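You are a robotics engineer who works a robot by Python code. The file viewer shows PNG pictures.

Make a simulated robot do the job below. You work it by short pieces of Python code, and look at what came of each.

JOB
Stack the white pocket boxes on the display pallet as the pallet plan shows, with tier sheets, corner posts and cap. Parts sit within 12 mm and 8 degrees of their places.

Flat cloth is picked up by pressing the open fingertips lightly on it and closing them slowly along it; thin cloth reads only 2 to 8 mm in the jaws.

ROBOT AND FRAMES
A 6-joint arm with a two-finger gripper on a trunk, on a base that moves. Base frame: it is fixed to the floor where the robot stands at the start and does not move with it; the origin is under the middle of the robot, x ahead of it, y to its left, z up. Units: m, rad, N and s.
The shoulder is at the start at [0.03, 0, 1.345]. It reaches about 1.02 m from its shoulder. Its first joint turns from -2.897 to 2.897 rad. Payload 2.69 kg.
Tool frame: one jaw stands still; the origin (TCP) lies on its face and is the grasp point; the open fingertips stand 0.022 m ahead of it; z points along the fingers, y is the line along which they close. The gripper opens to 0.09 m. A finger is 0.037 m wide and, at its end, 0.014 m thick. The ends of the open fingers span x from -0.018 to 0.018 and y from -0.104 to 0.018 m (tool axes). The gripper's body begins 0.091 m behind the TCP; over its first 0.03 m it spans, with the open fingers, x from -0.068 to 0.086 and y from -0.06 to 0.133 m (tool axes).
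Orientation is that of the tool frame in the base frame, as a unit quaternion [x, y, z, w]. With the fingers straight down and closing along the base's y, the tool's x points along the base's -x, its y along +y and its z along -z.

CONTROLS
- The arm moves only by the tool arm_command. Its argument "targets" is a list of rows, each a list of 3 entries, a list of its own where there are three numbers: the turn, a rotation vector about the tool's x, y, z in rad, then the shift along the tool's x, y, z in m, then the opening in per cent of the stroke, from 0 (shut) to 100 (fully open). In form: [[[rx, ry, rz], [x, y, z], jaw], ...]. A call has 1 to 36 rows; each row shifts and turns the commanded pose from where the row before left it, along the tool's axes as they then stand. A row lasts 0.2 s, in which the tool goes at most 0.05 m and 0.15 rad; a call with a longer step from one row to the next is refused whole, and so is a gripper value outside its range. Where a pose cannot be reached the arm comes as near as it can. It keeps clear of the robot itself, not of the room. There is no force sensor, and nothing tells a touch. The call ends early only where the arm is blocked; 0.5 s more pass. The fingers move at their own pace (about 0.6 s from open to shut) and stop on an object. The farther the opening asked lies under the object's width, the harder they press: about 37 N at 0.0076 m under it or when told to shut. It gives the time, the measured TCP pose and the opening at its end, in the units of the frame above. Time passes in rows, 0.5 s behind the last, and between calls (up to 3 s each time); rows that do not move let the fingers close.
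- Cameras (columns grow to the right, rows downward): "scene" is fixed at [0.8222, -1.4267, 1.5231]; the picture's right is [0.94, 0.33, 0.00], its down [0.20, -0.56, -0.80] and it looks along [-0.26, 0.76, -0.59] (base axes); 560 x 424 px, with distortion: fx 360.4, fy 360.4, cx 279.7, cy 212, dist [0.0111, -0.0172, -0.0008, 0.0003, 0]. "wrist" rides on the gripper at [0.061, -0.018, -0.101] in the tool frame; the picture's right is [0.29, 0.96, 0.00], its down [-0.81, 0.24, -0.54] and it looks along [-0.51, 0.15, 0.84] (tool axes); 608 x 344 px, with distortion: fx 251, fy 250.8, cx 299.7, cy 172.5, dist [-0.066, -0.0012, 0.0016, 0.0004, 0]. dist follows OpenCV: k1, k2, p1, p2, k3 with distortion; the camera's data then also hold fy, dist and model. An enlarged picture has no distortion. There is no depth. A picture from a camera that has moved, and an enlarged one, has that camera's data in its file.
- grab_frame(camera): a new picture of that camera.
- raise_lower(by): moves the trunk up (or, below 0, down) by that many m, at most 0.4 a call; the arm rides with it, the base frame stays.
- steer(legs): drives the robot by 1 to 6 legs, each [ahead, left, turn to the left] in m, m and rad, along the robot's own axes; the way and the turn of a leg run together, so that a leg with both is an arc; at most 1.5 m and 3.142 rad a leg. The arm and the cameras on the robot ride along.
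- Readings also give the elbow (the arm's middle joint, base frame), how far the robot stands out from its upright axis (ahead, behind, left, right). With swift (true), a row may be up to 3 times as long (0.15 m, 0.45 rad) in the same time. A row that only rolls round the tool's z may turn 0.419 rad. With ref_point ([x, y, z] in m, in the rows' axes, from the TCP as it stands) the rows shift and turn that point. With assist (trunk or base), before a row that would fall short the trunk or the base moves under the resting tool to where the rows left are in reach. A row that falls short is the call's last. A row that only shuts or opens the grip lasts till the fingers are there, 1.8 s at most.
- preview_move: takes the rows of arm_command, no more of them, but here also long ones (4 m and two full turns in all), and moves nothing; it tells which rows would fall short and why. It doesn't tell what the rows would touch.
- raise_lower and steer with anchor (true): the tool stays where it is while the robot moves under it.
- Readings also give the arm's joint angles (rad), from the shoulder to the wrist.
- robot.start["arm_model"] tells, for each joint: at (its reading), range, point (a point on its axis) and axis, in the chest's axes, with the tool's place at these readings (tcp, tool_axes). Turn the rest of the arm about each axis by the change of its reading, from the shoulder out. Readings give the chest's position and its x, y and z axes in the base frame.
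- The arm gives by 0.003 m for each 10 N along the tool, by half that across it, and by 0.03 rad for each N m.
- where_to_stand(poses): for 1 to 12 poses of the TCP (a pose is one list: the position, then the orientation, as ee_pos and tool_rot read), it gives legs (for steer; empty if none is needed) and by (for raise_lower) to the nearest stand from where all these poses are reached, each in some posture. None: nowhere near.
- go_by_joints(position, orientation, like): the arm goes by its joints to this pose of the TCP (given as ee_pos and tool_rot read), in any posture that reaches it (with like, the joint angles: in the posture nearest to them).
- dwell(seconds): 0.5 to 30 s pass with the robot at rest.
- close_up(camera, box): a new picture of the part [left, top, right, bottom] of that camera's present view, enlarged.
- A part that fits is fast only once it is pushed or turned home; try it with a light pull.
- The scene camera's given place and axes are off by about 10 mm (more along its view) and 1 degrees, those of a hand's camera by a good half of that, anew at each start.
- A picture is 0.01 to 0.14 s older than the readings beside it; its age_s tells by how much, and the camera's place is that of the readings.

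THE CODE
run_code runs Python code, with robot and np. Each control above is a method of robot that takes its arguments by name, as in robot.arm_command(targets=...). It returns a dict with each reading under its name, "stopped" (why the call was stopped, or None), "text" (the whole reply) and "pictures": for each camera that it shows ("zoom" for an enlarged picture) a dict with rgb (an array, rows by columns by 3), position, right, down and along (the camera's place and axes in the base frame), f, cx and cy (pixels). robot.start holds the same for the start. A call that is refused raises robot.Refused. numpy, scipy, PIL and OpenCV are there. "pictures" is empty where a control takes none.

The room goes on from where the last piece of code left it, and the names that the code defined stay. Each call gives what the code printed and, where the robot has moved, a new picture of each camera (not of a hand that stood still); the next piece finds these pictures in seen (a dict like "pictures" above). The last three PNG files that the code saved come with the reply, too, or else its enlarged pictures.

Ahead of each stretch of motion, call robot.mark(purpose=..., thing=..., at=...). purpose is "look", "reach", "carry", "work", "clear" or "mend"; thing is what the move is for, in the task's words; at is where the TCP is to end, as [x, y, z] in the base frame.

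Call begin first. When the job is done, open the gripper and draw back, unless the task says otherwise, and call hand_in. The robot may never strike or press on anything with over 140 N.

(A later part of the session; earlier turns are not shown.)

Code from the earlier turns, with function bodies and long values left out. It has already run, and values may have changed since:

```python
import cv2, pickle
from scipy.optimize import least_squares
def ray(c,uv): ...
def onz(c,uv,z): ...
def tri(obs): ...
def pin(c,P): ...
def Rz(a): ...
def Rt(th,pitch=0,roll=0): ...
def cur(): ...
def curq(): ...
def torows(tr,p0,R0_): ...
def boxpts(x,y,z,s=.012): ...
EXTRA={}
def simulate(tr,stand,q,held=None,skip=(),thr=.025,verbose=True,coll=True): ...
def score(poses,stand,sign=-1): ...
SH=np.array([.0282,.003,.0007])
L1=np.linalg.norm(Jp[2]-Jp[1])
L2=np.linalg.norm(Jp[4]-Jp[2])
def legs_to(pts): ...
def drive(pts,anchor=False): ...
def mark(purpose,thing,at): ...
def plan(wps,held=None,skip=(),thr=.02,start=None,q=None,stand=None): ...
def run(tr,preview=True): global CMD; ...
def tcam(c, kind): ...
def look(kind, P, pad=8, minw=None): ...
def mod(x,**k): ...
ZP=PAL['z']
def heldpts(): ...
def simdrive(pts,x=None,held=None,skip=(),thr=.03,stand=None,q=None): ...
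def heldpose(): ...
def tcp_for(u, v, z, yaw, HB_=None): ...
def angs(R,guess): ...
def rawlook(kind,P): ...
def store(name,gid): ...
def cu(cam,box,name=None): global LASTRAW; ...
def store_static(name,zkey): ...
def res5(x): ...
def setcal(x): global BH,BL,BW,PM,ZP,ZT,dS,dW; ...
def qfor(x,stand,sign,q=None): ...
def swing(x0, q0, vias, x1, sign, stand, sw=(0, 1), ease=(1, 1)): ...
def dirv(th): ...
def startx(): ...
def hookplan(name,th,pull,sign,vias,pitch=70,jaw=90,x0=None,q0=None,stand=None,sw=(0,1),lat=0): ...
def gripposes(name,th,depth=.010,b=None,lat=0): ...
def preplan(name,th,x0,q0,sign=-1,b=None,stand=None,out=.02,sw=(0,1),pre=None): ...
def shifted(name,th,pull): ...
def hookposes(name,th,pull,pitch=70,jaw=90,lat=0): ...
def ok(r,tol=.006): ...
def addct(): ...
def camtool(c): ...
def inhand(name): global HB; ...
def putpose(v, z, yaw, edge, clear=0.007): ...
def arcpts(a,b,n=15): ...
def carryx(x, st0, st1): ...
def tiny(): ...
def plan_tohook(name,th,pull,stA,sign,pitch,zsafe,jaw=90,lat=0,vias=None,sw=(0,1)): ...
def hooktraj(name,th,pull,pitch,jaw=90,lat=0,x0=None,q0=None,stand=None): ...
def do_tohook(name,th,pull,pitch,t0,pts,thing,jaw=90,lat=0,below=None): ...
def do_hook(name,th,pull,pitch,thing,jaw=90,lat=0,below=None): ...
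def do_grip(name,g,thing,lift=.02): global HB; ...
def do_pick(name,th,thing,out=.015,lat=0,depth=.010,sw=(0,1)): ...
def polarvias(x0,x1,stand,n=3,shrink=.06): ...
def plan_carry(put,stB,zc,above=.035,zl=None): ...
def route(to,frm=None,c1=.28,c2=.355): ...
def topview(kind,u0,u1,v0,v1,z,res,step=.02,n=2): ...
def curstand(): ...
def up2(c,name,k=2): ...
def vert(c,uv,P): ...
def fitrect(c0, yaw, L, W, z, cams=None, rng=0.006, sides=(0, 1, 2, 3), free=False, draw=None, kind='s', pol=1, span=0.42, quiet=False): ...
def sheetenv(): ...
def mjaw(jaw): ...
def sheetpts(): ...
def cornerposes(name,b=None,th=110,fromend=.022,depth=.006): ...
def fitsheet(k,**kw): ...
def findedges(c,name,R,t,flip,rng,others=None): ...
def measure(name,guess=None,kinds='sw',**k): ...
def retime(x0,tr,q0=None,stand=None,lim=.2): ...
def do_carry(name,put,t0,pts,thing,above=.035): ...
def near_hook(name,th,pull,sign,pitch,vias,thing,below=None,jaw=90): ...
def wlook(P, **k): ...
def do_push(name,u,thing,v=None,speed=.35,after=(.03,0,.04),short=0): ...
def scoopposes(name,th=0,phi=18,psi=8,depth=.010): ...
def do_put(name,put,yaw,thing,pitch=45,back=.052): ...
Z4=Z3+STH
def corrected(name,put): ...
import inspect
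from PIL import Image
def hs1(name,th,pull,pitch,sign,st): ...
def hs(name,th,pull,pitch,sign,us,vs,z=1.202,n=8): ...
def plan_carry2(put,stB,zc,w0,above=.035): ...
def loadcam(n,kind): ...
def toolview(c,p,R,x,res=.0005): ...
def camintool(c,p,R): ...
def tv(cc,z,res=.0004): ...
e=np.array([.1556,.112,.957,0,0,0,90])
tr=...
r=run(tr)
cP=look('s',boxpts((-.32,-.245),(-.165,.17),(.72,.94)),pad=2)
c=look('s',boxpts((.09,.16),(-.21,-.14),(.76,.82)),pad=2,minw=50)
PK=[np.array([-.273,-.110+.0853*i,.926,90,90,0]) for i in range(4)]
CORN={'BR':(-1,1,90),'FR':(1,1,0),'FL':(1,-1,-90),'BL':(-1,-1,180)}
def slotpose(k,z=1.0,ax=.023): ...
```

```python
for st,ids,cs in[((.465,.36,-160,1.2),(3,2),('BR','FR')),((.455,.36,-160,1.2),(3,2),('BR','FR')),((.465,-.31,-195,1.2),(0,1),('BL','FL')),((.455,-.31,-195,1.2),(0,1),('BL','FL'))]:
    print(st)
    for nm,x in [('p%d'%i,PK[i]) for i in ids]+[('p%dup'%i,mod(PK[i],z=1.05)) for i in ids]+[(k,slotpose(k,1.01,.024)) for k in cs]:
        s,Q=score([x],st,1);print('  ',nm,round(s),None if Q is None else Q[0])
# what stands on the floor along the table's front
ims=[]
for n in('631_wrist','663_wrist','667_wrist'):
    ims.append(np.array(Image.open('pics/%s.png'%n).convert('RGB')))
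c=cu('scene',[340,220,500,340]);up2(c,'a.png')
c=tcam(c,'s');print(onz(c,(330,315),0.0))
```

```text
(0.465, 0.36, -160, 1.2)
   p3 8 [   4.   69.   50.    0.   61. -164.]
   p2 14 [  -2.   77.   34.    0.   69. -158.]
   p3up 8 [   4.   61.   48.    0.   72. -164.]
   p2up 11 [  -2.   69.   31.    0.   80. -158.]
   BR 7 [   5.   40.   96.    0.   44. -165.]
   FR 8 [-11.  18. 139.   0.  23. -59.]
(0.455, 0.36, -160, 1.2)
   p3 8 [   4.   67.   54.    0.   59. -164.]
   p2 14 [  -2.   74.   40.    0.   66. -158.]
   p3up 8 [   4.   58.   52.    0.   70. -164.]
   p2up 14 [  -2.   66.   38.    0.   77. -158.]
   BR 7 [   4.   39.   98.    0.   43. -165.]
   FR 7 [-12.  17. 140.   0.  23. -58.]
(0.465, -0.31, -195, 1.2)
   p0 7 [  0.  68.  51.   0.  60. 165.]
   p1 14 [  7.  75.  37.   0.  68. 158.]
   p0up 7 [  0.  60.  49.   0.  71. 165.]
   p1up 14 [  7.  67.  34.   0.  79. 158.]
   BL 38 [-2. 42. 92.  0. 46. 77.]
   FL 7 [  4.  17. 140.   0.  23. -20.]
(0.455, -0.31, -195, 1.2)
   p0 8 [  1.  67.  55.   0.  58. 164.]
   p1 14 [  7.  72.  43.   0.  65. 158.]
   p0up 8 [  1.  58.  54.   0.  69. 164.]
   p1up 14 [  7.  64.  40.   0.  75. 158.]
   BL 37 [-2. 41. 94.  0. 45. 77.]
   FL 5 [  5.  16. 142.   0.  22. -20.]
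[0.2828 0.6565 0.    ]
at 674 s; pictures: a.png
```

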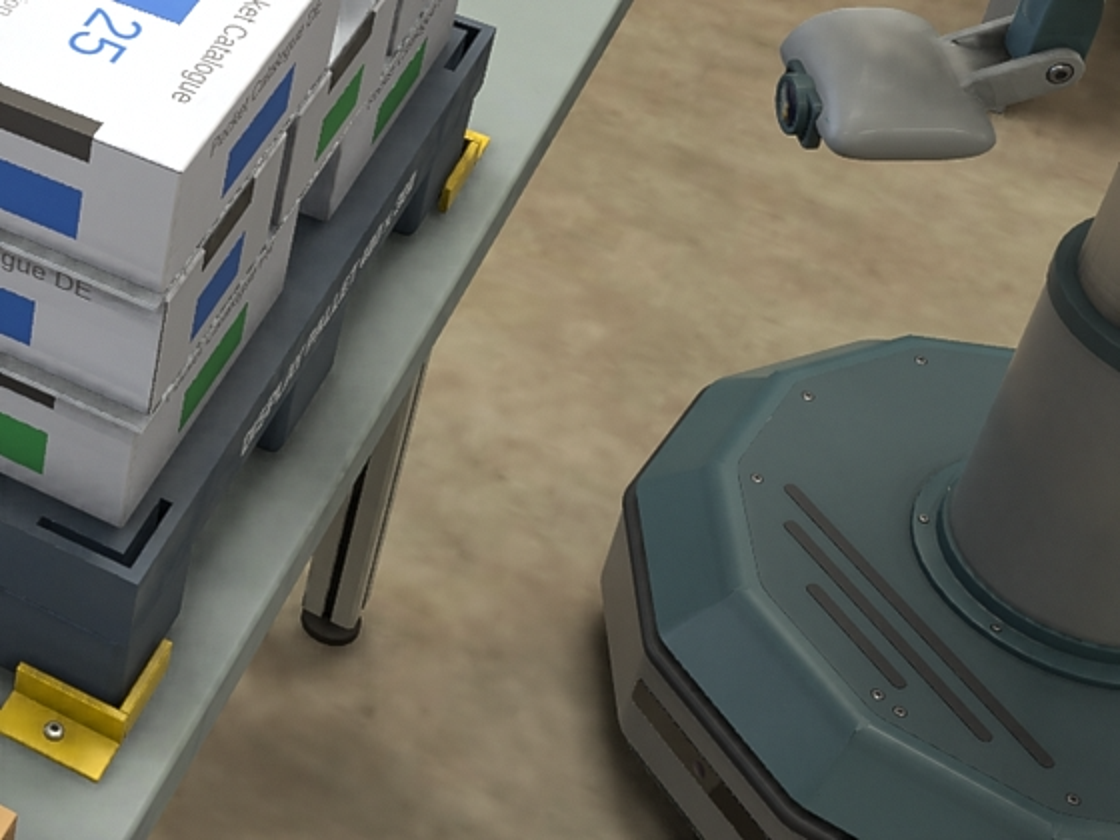

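```python
PA,PT,PL=.035,.003,.205
# post frame: X from leg A's free end to the apex (0), Y outward normal of leg A, Z down from the top
def postsegs(z0=0.,L=None):
    o=[(0,0),(-PA,0),(-PA,-PT),(-PT,-PT),(-PT,-PA),(0,-PA)];return np.array([[x,y,z0] for x,y in o])
def postpts(L=None):
    L=L or PL;return np.vstack([boxpts((-PA,0),(-PT,0),(0,L),.012),boxpts((-PT,0),(-PA,0),(0,L),.012)])
POST={i:(Rt(90,90),np.array([-.296,-.110+.0853*i,.931])) for i in range(4)}
def postenv():
    EXTRA['posts']=None
    for k in [k for k in EXTRA if k.startswith('post') and k!='posts']:del EXTRA[k]
    for i,(R,t) in POST.items():
        EXTRA['post%sA'%i]=(t+R@[-PA/2,-PT/2,PL/2],np.array([PA,PT,PL])/2,0,R);EXTRA['post%sB'%i]=(t+R@[-PT/2,-PA/2,PL/2],np.array([PT,PA,PL])/2,0,R)
postenv()
def drawsegs(c,segs,name=None,k=2,col=(0,255,255),im=None):
    if im is None:im=np.array(Image.fromarray(c['rgb']).resize((c['rgb'].shape[1]*k,c['rgb'].shape[0]*k),Image.BICUBIC))
    for a,b in segs:
        uv=(pin(c,np.array([a,b]))+.5)*k-.5;cv2.line(im,tuple((uv[0]*16).round().astype(int)),tuple((uv[1]*16).round().astype(int)),col,1,cv2.LINE_AA,4)
    if name:Image.fromarray(im).save(name)
    return im
def loop(P):return [(P[i],P[(i+1)%len(P)]) for i in range(len(P))]
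def postwire(R,t,L=None):
    L=L or PL;a=postsegs()@R.T+t;b=postsegs(L)@R.T+t;return loop(a)+loop(b)+list(zip(a,b))
c=look('s',boxpts((-.30,-.255),(-.15,.15),(.90,.935)),pad=2)
drawsegs(c,sum([loop(postsegs()@R.T+t) for R,t in POST.values()],[]),'a.png')
stP=(.47,.42,-155,curstand()[3]);xa=np.array([-.272,.152,1.045,90,90,0,22]);st0=curstand();xb=carryx(xa,stP,st0);print(xb)
t0=swing(startx(),curq(),[np.array([.14,.13,1.10]),np.array([-.02,.12,1.11])],xb,1,st0);q0=simulate(t0,st0,curq(),thr=.05)[0][-1];print(t0.round(2))
pts=[stP[:3]];print(legs_to(pts));simdrive(pts,x=xb,q=q0,thr=.05)
```

```text
[ -0.04     0.087    1.045  116.9961  90.       0.      22.    ]
20 rows err 0.0000 q_end [   6.   66.   37.    0.   77. -161.] margins [132.  52.  21.  82.  30.  11.] min|j6| 0 maxstep 0.19
   near: fixed-FR5 41mm@19, moving-EN5 42mm@19, moving-FR5 44mm@19, fixed-EN5 47mm@19
[[  0.19   0.11   1.04   3.36   1.76  -0.29  86.68]
 [  0.18   0.12   1.06   9.96   6.14  -0.04  80.79]
 [  0.18   0.12   1.07  16.25  11.05   1.08  75.28]
 [  0.16   0.13   1.09  22.38  16.27   2.58  69.75]
 [  0.15   0.13   1.1   28.36  21.75   3.69  63.96]
 [  0.14   0.13   1.1   33.78  27.42   3.51  58.08]
 [  0.12   0.13   1.1   38.21  33.1    1.78  52.21]
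 [  0.1    0.13   1.1   41.72  38.53  -1.17  46.57]
 [  0.07   0.13   1.11  45.11  43.61  -4.47  41.24]
 [  0.05   0.13   1.11  49.51  48.14  -7.03  36.14]
 [  0.03   0.13   1.11  55.29  51.97  -8.45  31.24]
 [  0.01   0.12   1.11  62.16  55.12  -8.94  26.54]
 [ -0.01   0.12   1.11  69.32  58.03  -9.19  22.  ]
 [ -0.02   0.12   1.11  76.35  61.14  -9.49  22.  ]
 [ -0.02   0.12   1.11  83.11  64.79  -9.79  22.  ]
 [ -0.03   0.12   1.1   89.61  69.16  -9.9   22.  ]
 [ -0.03   0.11   1.09  95.87  74.31  -9.64  22.  ]
 [ -0.04   0.1    1.08 102.05  80.2   -8.73  22.  ]
 [ -0.04   0.09   1.06 108.49  86.75  -6.72  22.  ]
 [ -0.04   0.09   1.04 117.    90.     0.    22.  ]]
[[0.17571505134303517, 0.17308722780960112, -0.47117010369018253]]
drive: top 0.28 frame 0.36 bench 0.78 {('fixed', 'EN5'): (np.float64(0.048), 0), ('fixed', 'FR5'): (np.float64(0.041), 0), ('moving', 'EN5'): (np.float64(0.042), 0), ('moving', 'FR5'): (np.float64(0.042), 4)} end tcp [-0.272  0.152  1.045]
at 674 s; pictures: a.png
```

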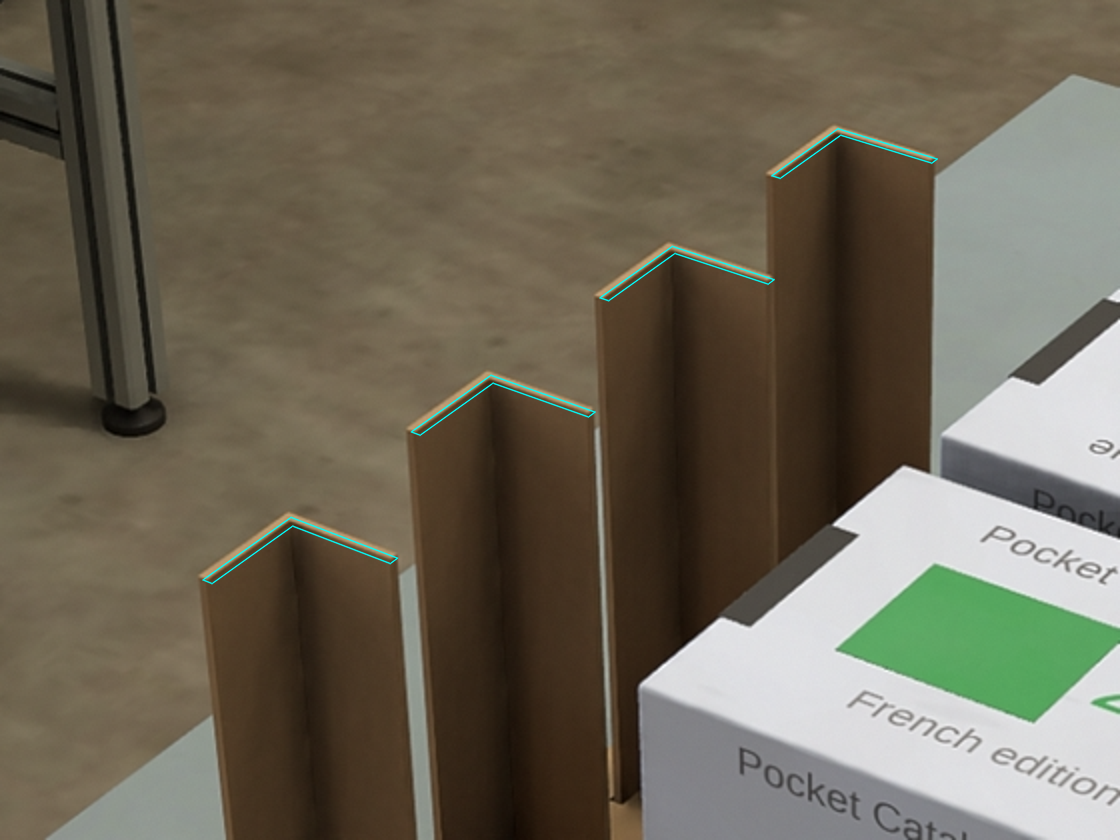

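```python
pv=robot.preview_move(targets=torows(t0,*cur()));print(pv['text'][:400])
mark('reach','corner post',np.array([-.272,.146,.925]))
r=run(t0);ok(r,.01);print(curq())
assert abs(curq()[3])<.3 and curq()[4]>0
r=drive(pts);assert not r['stopped']
R,t=POST[3];cw=wlook(np.vstack([postsegs(-.01),postsegs(.04)])@R.T+t,pad=10);drawsegs(cw,loop(postsegs()@R.T+t),'a.png')
```

```text
every row is in reach
t 679.5 tcp [-0.0416  0.087   1.0452] ang [116.95  89.91   0.  ] w 0.0192 q [   5.   65.   39.   -0.   75. -160.] stand [   0.497    0.663 -128.004    1.201]
  err mm [-1.7  0.   0.2] deg [-0.19  0.17 -0.04]
[ 0.093  1.129  0.689 -0.002  1.314 -2.796]
t 681.6 tcp [-0.2725  0.1538  1.0429] ang [89.94 89.97  0.  ] w 0.0192 q [   5.   65.   39.    0.   75. -160.] stand [   0.469    0.422 -154.818    1.201]
at 682 s; pictures: scene, wrist, a.png
```

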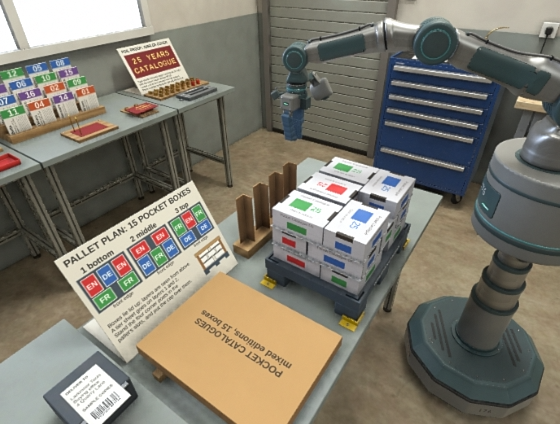

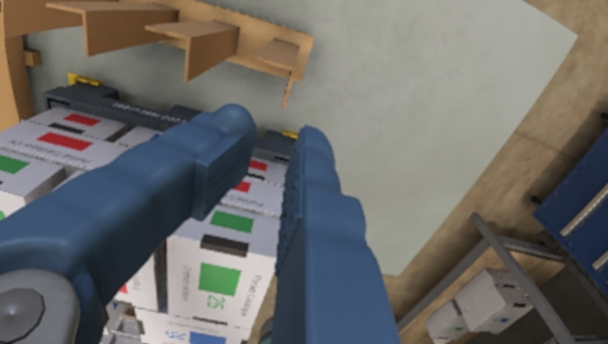

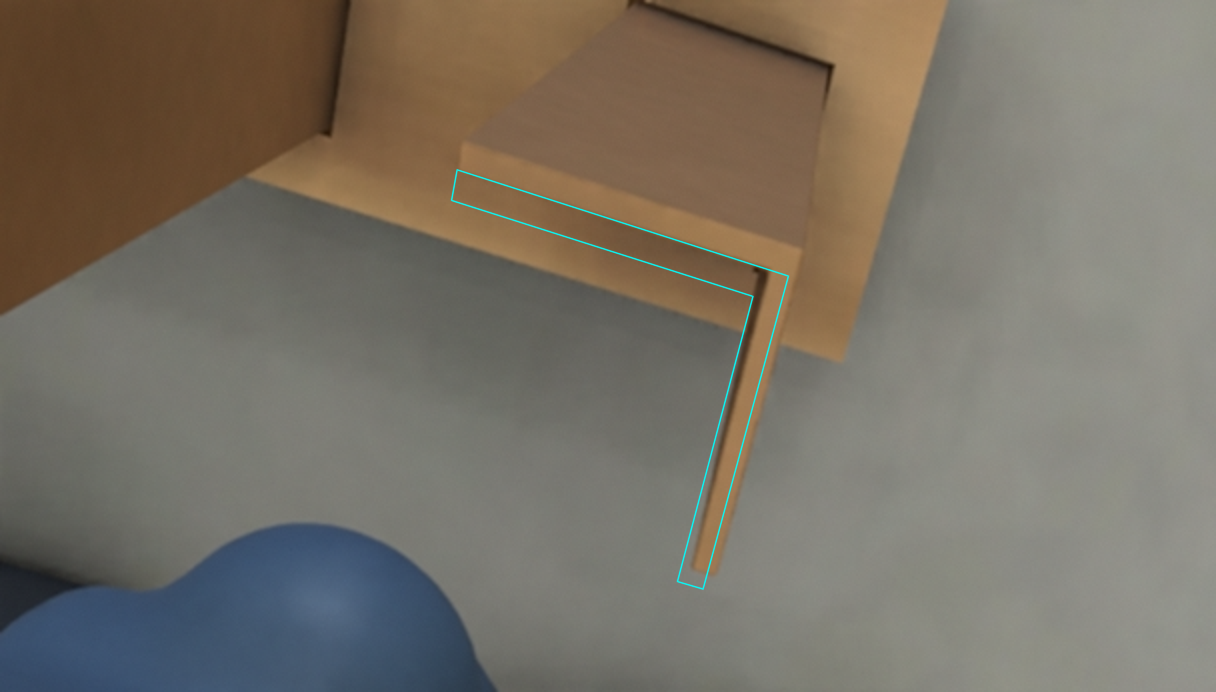

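```python
def px2(uv,k=2): return (np.array(uv,float)+.5)/k-.5
for nm,uv in dict(apex=(802,248),Bout=(464,142),Bin=(459,169),Aout=(714,574),Ain=(692,568),inner=(768,270)).items():print(nm,onz(cw,px2(uv),.931))
print('base apex', onz(cw,px2((823,72)),.756),onz(cw,px2((640,6)),.756),'slot corner',onz(cw,px2((834,64)),.756))
cs=look('s',postsegs()@R.T+t,pad=2,minw=47);drawsegs(cs,[],'a.png')
print(cw['position'],cur())
```

```text
apex [-0.299   0.1465  0.931 ]
Bout [-0.2987  0.1111  0.931 ]
Bin [-0.2961  0.1111  0.931 ]
Aout [-0.263   0.1467  0.931 ]
Ain [-0.263   0.1442  0.931 ]
inner [-0.2959  0.1438  0.931 ]
base apex [-0.2983  0.1464  0.756 ] [-0.299   0.1124  0.756 ] slot corner [-0.3001  0.1479  0.756 ]
[-0.3359  0.141   1.1445] (array([-0.2725,  0.1538,  1.0429]), array([[-1.    ,  0.001 , -0.004 ],
       [ 0.001 ,  1.    , -0.0005],
       [ 0.004 , -0.0005, -1.    ]]))
at 682 s; pictures: a.png
```

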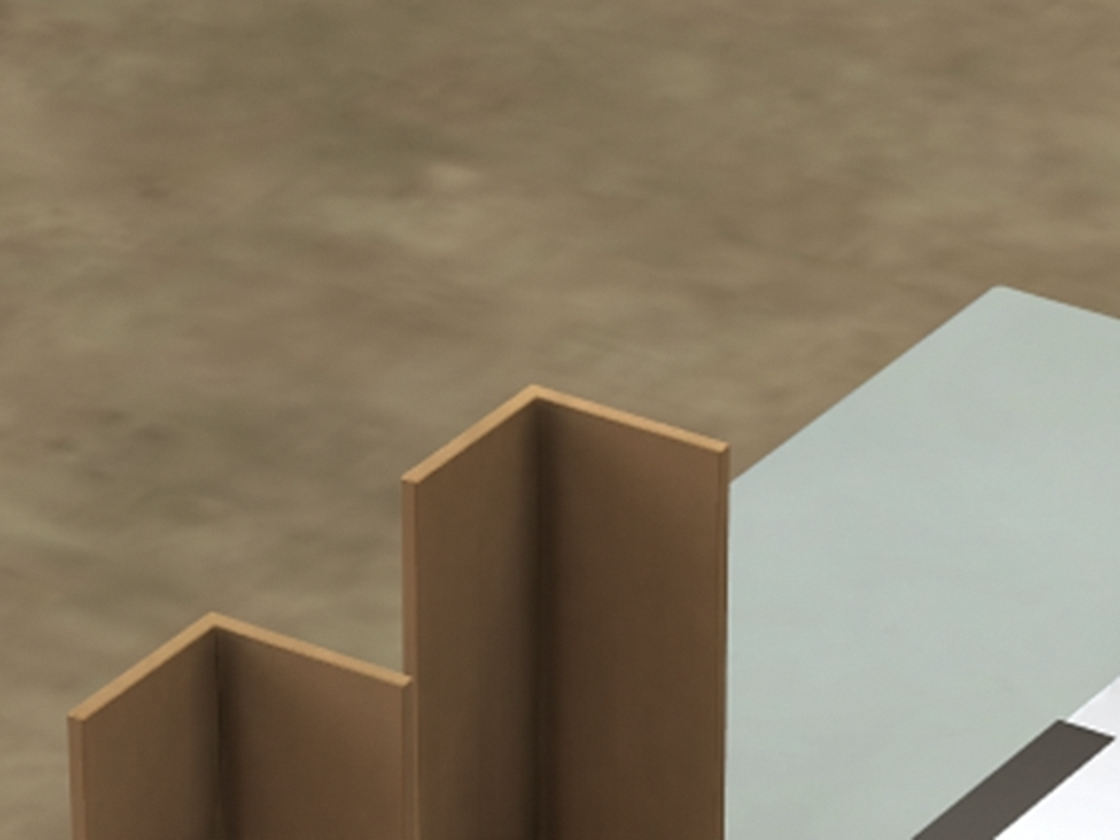

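```python
W_=dict(apex=(802,248),Bout=(464,142),Aout=(714,574));S_=dict(apex=(533,384),Bout=(402,479),Aout=(729,442))
for k in W_:print(k,tri([(cw,px2(W_[k])),(cs,px2(S_[k]))]),onz(cs,px2(S_[k]),.931))
cw2=wlook(np.vstack([postsegs(-.01),postsegs(.02)])@POST[2][0].T+POST[2][1],pad=10);drawsegs(cw2,loop(postsegs()@POST[2][0].T+POST[2][1]),'a.png')
c=wlook(np.array([[0.,-.018,.0125],[0,.02,.022],[0,-.05,-.02],[-.02,0,0],[.02,0,0]])@cur()[1].T+cur()[0],pad=10);p,Rr=cur()
seg=lambda a,b:(p+Rr@np.array(a),p+Rr@np.array(b))
drawsegs(c,[seg((-.018,0,.0215),(.018,0,.0215)),seg((.018,0,.0215),(.018,0,-.03)),seg((-.018,0,.0215),(-.018,0,-.03)),seg((-.018,0,0),(.018,0,0)),seg((.018,-.0192,0),(.018,-.044,0)),seg((.018,-.0192,0),(-.018,-.0192,0))],'b.png')
```

```text
apex (array([-0.2985,  0.1469,  0.9307]), [0.0006001163383352669, 0.0006001163383352959]) [-0.2977  0.1469  0.931 ]
Bout (array([-0.2983,  0.1113,  0.9304]), [0.0004015025464269572, 0.0004015025464269679]) [-0.2974  0.1107  0.931 ]
Aout (array([-0.2627,  0.147 ,  0.931 ]), [0.000402533129255366, 0.00040253312925541486]) [-0.2625  0.1474  0.931 ]
at 682 s; pictures: a.png, b.png
```

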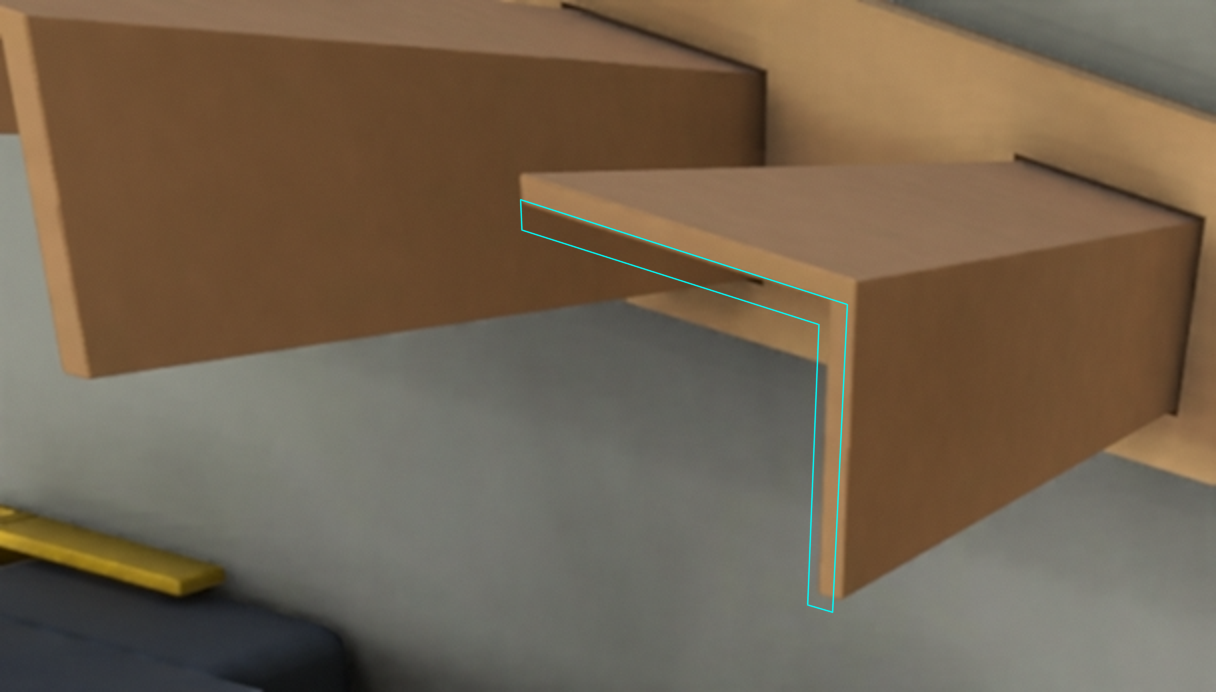

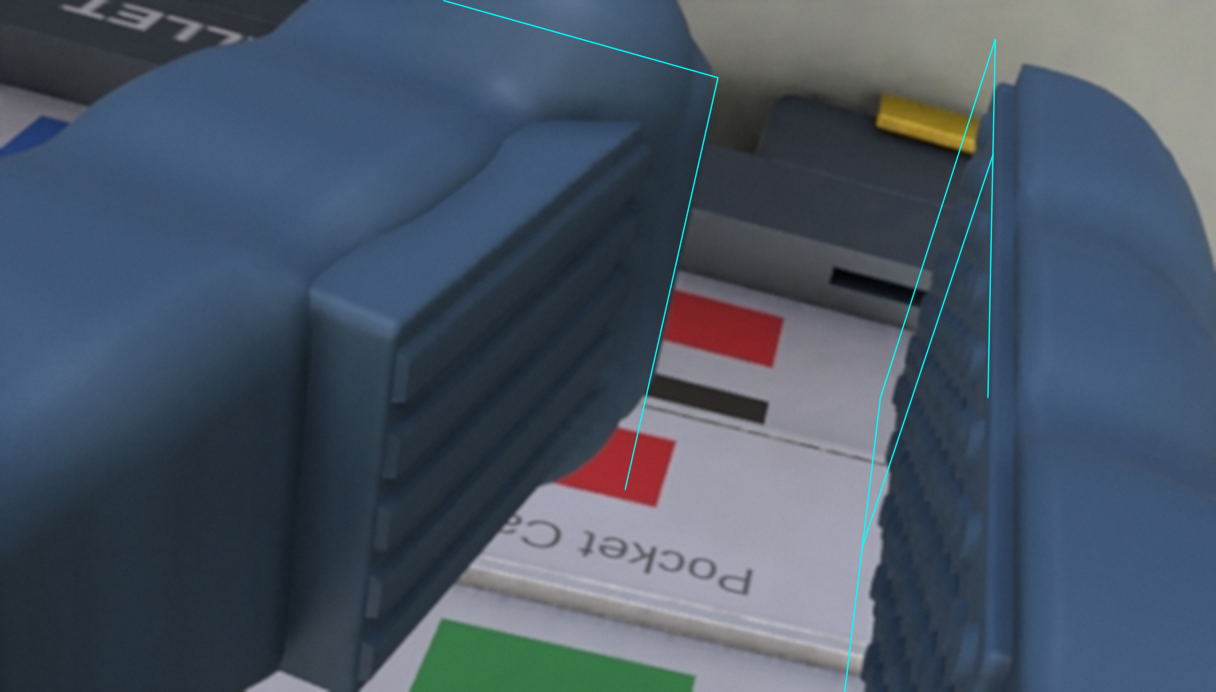

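```python
PA,PT=.0356,.0027
for i in range(4):POST[i]=(Rt(90,90),np.array([-.2983,.1468-.0853*(3-i),.9307]))
postenv();AX,GD=.024,.006
def postgrip(i):
    R,t=POST[i];return np.r_[t+R@[-AX,0,GD],90,90,0,22]
g=postgrip(3);mark('reach','corner post',g)
tr=plan([(mod(g,dv=.005,dz=.04),.7,.2),(mod(g,dv=.005),.3,.1)],thr=.012);r=run(tr);ok(r)
def wtool(P,**k):
    # wrist close-up round tool-frame points, camera given in the tool frame
    p,R=cur();c=wlook(np.atleast_2d(P)@R.T+p,**k);return camintool(c,p,R)
p,Rr=cur();R,t=POST[3];Rh,th_=Rr.T@R,Rr.T@(t-p);print(th_)
cw=wtool(np.vstack([postsegs(-.004),postsegs(.175)])@Rh.T+th_,pad=10);drawsegs(cw,postwire(Rh,th_,.175),'a.png')
cs=look('s',np.vstack([postsegs(-.03),postsegs(.03)])@R.T+t,pad=2,minw=47);drawsegs(cs,loop(postsegs()@R.T+t),'b.png')
```

```text
7 rows err 0.0000 q_end [   6.   75.   37.    0.   68. -161.] margins [158.  43.  35. 164.  39.  11.] min|j6| 68 maxstep 0.05
   near: moving-post3B 3mm@4, fixed-post3A 5mm@3, fixed-post3B 6mm@3, moving-post3A 11mm@5
t 683.5 tcp [-0.2735  0.152   0.9246] ang [89.94 89.99  0.  ] w 0.0192 q [   5.   74.   40.    0.   66. -160.] stand [   0.47     0.422 -154.818    1.201]
  err mm [ 0.8  0.2 -0.1] deg [-0.01  0.11 -0.06]
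[ 0.0248 -0.0052 -0.006 ]
at 684 s; pictures: scene, wrist, a.png, b.png
```

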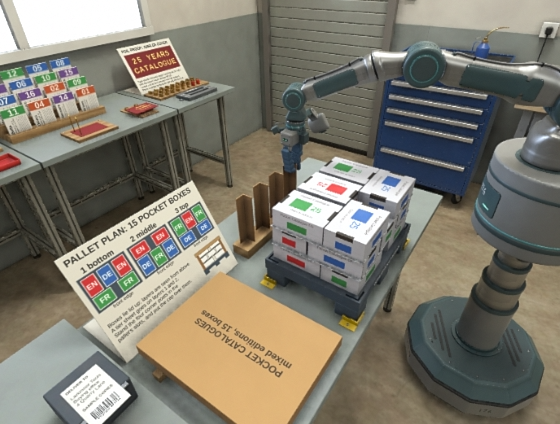

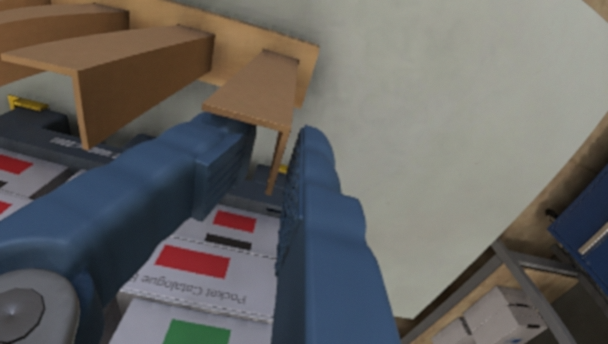

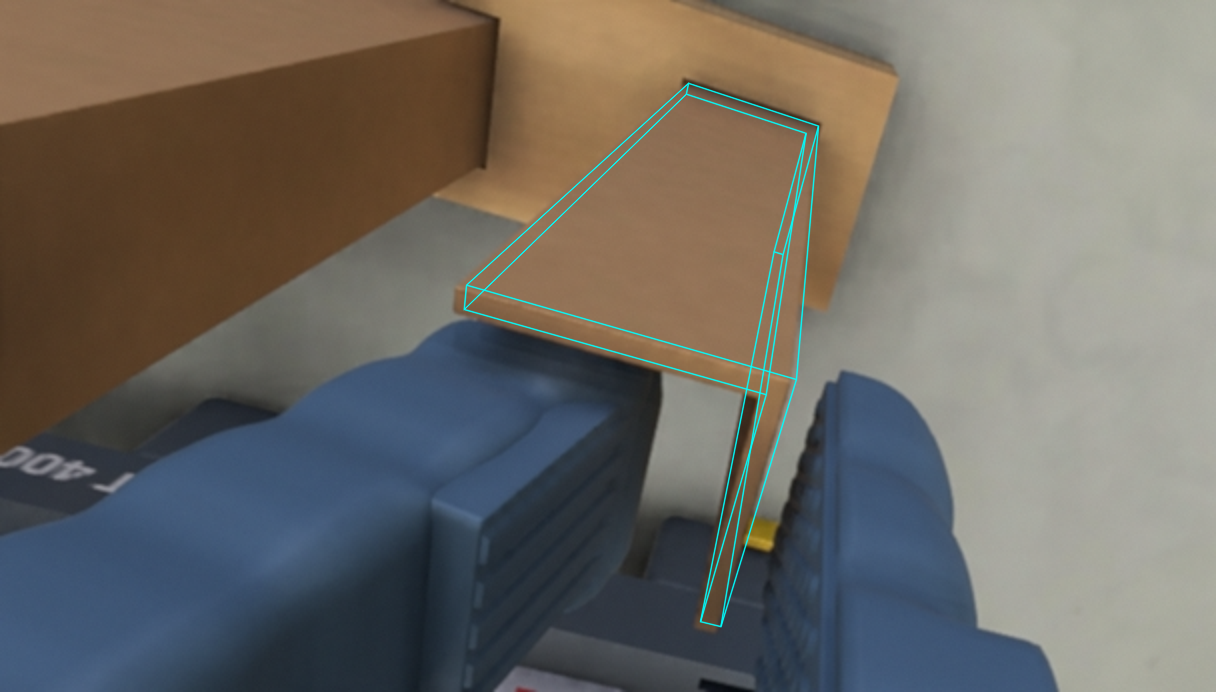

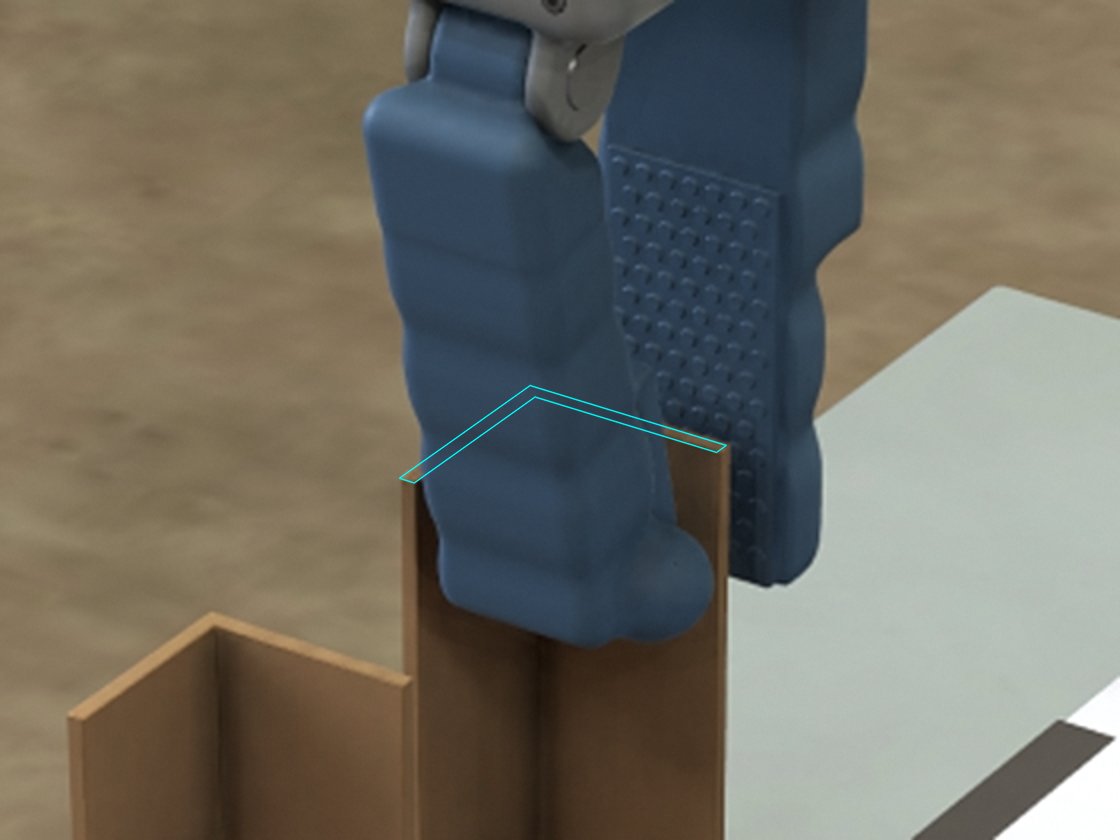

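```python
cst=camintool(cs,p,Rr)
def onx(c,uv,x):
    o,v=ray(c,uv);return o+v*(x-o[0])/v[0]
print(cst['position'])
for nm,uv,xs in[('capsule centre',(660,582),(-.01,-.015)),('box corner',(592,646),(-.012,-.016)),('box corner far',(446,600),(.012,.016)),('fixed tip',(770,587),(-.016,-.018)),('A end top',(729,442),(-.011,))]:
    print(nm,[onx(cst,px2(uv),x).round(4) for x in xs])
pts2=np.array([(457,289),(797,381),(453,310),(717,631),(696,627)]);M=np.array([(0,-PA,0),(0,0,0),(-PT,-PA,0),(-PA,0,0),(-PA,-PT,0)])
for sc in(.035,.0356,.0365):
    Ms=M.copy();Ms[np.abs(Ms)>.03]*=sc/PA
    f=lambda x:(pin(cw,Ms@(Rz(x[3])@Rh).T+x[:3])-px2(pts2)).ravel()
    s=least_squares(f,np.r_[th_,0]);print(sc,s.x,np.abs(s.fun).max())
print(onz(cw,px2((689,86)),.169),onz(cw,px2((816,128)),.169))
```

```text
[-0.6137 -0.9667 -0.6094]
capsule centre [array([-0.01  , -0.0219,  0.0099]), array([-0.015 , -0.0297,  0.0048])]
box corner [array([-0.012 , -0.0437,  0.0101]), array([-0.016 , -0.0498,  0.006 ])]
box corner far [array([ 0.012 , -0.0471,  0.0081]), array([ 0.016 , -0.0412,  0.012 ])]
fixed tip [array([-0.016 , -0.    ,  0.0191]), array([-0.018 , -0.0033,  0.017 ])]
A end top [array([-0.011 , -0.0045, -0.0064])]
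0.035 [ 0.0259 -0.0056 -0.0096 -0.0021] 1.563060830750402
0.0356 [ 0.0252 -0.0055 -0.008  -0.0021] 1.6271531275233428
0.0365 [ 0.0242 -0.0053 -0.0056 -0.0021] 1.7376585659843613
[ 0.0237 -0.0404  0.169 ] [ 0.0237 -0.0055  0.169 ]
at 684 s; pictures: none, as the robot has not moved
```

```python
PA=.036;GD=.004
x0=startx();g=mod(x0,dv=-.005,dz=.0025,jaw=16)
del POST[3];postenv();HP=(np.eye(3),np.array([.0247,0,-.004]))
def heldpost(): return postpts()@HP[0].T+HP[1]
mark('carry','corner post',slotpose('FR',.995,.0247))
tr=plan([(g,1,.05,.3),(mod(g,jaw=0),1,.05,.3),(mod(g,jaw=0),1,.05,.8),(mod(g,dz=.04,jaw=0),.35,.2),(mod(g,z=1.04,jaw=0),.7,.2)],thr=.012);r=run(tr);ok(r)
cw=wtool(np.vstack([postsegs(-.004),postsegs(.21)])@HP[0].T+HP[1],pad=10);drawsegs(cw,postwire(*HP),'a.png')
p,Rr=cur();cs=look('s',postpts()@(Rr@HP[0]).T+Rr@HP[1]+p,pad=3);drawsegs(cs,postwire(Rr@HP[0],Rr@HP[1]+p),'b.png')
```

```text
14 rows err 0.0000 q_end [   5.   68.   35.    0.   78. -160.] margins [158.  43.  33. 164.  37.  12.] min|j6| 68 maxstep 0.05
t 687.8 tcp [-0.2741  0.1471  1.0413] ang [89.94 90.13  0.  ] w 0.0031 q [   5.   66.   37.    0.   77. -160.] stand [   0.47     0.422 -154.818    1.201]
  err mm [-0.6  0.1  1.3] deg [ 0.14 -0.1   0.  ]
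at 688 s; pictures: scene, wrist, a.png, b.png
```

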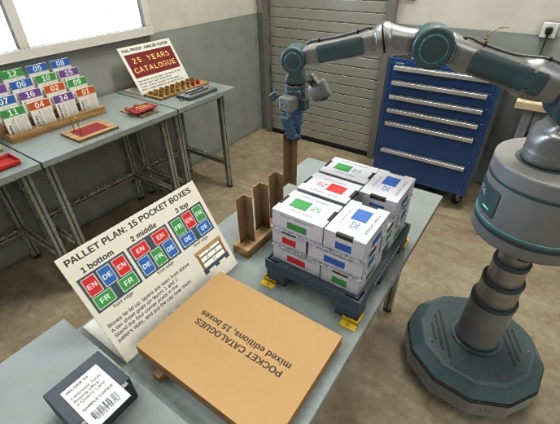

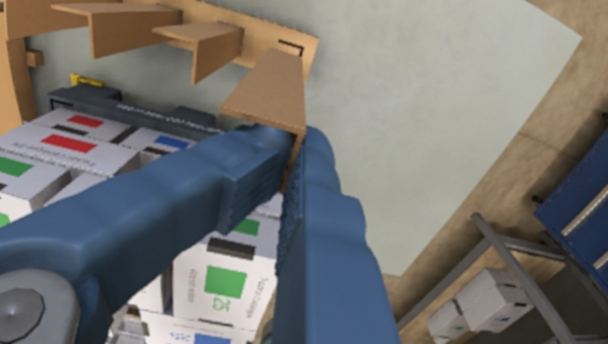

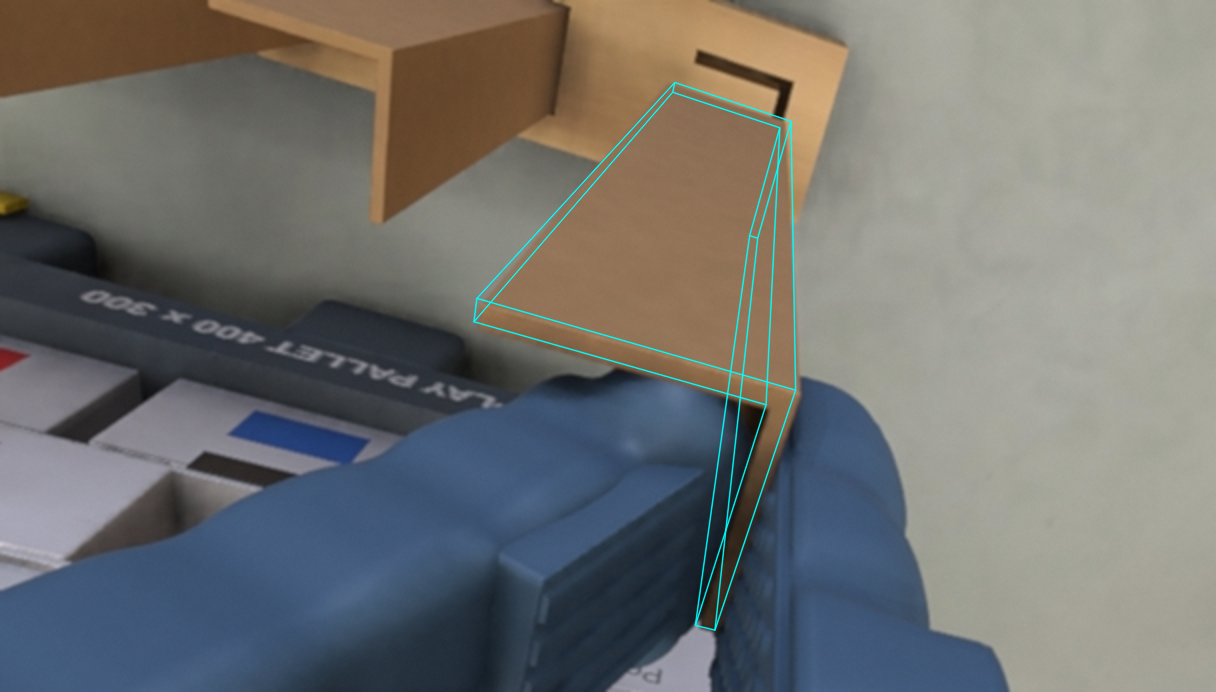

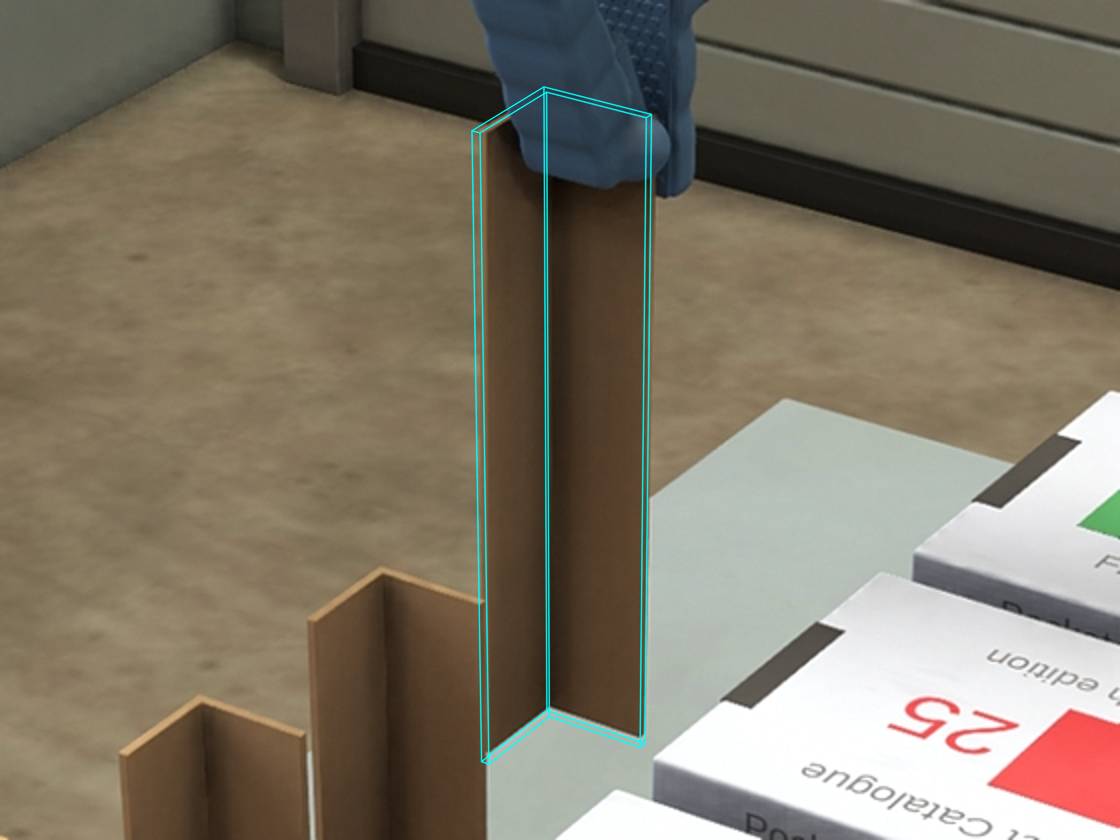

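```python
PL=.2035;HP=(np.eye(3),np.array([.0244,.0003,-.004]));postenv()
def slotframe(k):
    su,sv,th=CORN[k];return Rt(th,90),np.array([su*.1438,sv*.1938,ZP])
def posttcp(k,h,dx=0,dy=0):
    R,a=slotframe(k);return np.r_[a+R@([dx,dy,-h-PL]-HP[1]),CORN[k][2],90,0,0]
hv=posttcp('FR',.016,.001,.002);print(hv)
x0=startx();x0[3:6]=[89.94,90,0]
w=[(np.array([-.20,.24,1.04,75,90,0,0]),.9,.4),(np.array([.09,.235,1.035,8,90,0,0]),.9,.4),(np.array([.162,.212,1.03,0,90,0,0]),.6,.3),(mod(hv,du=.010,dv=.010,dz=.004),.4,.2),(hv,.15,.2)]
tr=plan(w,held=heldpost(),thr=.03);print(tr.round(3));print(robot.preview_move(targets=torows(tr,*cur()))['text'][:300])
```

```text
[ 0.1455  0.1704  1.0202  0.     90.      0.      0.    ]
20 rows err 0.0000 q_end [-13.  20. 133.   0.  28. -52.] margins [151.  53.   9. 164.  41.  13.] min|j6| 27 maxstep 0.25
   near: held-sheet1 6mm@19, held-DE5 6mm@19, held-sheet2 7mm@19, held-DE3 8mm@19, held-FR2 11mm@19, held-pallet 16mm@19, fixed-DE5 18mm@19, moving-DE5 20mm@19
[[-0.266  0.157  1.041 88.311 90.115  0.    -0.   ]
 [-0.243  0.186  1.041 83.698 90.075  0.    -0.   ]
 [-0.217  0.217  1.04  78.453 90.032  0.    -0.   ]
 [-0.188  0.236  1.04  72.19  90.006  0.    -0.   ]
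 [-0.155  0.239  1.039 64.698 90.     0.     0.   ]
 [-0.121  0.239  1.039 56.86  90.     0.     0.   ]
 [-0.088  0.238  1.038 49.022 90.     0.     0.   ]
 [-0.054  0.237  1.037 41.184 90.     0.     0.   ]
 [-0.02   0.237  1.037 33.345 90.     0.     0.   ]
 [ 0.014  0.236  1.036 25.507 90.     0.     0.   ]
 [ 0.048  0.236  1.036 17.669 90.     0.     0.   ]
 [ 0.081  0.234  1.035 10.619 90.     0.     0.   ]
 [ 0.11   0.228  1.034  5.881 90.     0.     0.   ]
 [ 0.136  0.22   1.032  2.896 90.     0.     0.   ]
 [ 0.156  0.21   1.03   0.573 90.     0.     0.   ]
 [ 0.158  0.194  1.027  0.    90.     0.     0.   ]
 [ 0.155  0.18   1.024  0.    90.     0.     0.   ]
 [ 0.15   0.175  1.022  0.    90.     0.     0.   ]
 [ 0.147  0.172  1.021  0.    90.     0.     0.   ]
 [ 0.146  0.17   1.02   0.    90.     0.     0.   ]]
every row is in reach
at 688 s; pictures: scene, wrist
```

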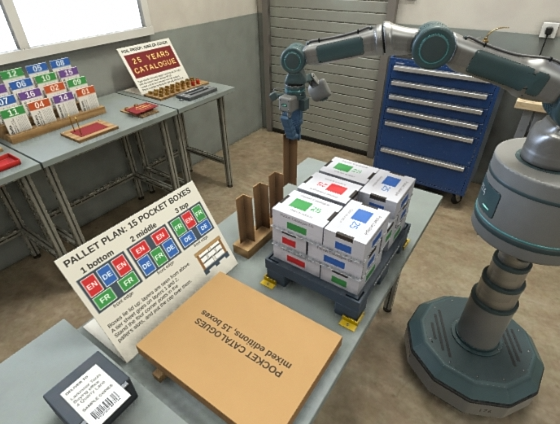

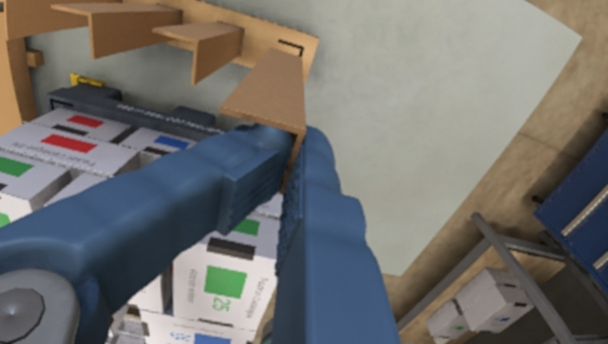

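```python
hv=posttcp('FR',.018,.003,.006)
w=[(np.array([-.20,.24,1.04,75,90,0,0]),.9,.4),(np.array([.09,.235,1.035,8,90,0,0]),.8,.4),(np.array([.165,.212,1.03,0,90,0,0]),.6,.3),(mod(hv,du=.010,dv=.010,dz=.004),.4,.2),(hv,.15,.2)]
tr=plan(w,held=heldpost(),thr=.012);r=run(tr);ok(r,.01)
SW,SL=.005,.0382
def slotsegs(k):
    R,a=slotframe(k);e=.0012;o=[(0,0),(-SL,0),(-SL,-SW),(-SW,-SW),(-SW,-SL),(0,-SL)];P=np.array([[x+e,y+e,0] for x,y in o])@R.T+a
    D=np.array([[-.07,.0062,0],[.0062,.0062,0],[.0062,-.07,0]])@R.T+a;return loop(P)+[(D[0],D[1]),(D[1],D[2])]
def slotlook(k,name='a.png'):
    p,Rr=cur();Rp,tp=Rr@HP[0],Rr@HP[1]+p;R,a=slotframe(k)
    c=wlook(np.array([[.012,.012,0],[-.02,-.05,0],[.012,-.05,0],[-.02,.012,0]])@R.T+a,pad=3)
    im=drawsegs(c,slotsegs(k),col=(255,255,0));drawsegs(c,postwire(Rp,tp),name,im=im);return c
cw=slotlook('FR');drawsegs(cw,[],'b.png')
```

```text
19 rows err 0.0000 q_end [-13.  19. 133.   0.  28. -52.] margins [151.  54.   9. 164.  41.  13.] min|j6| 27 maxstep 0.26
   near: held-sheet1 8mm@18, held-sheet2 9mm@18, held-DE5 10mm@18, held-DE3 12mm@18
t 692.5 tcp [0.1482 0.1722 1.0221] ang [-0.22 90.04  0.  ] w 0.0031 q [-14.  19. 133.   1.  28. -52.] stand [   0.471    0.422 -154.818    1.202]
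  err mm [-1.3 -0.2 -0.1] deg [-0.32 -0.04 -0.22]
at 692 s; pictures: scene, wrist, a.png, b.png
```

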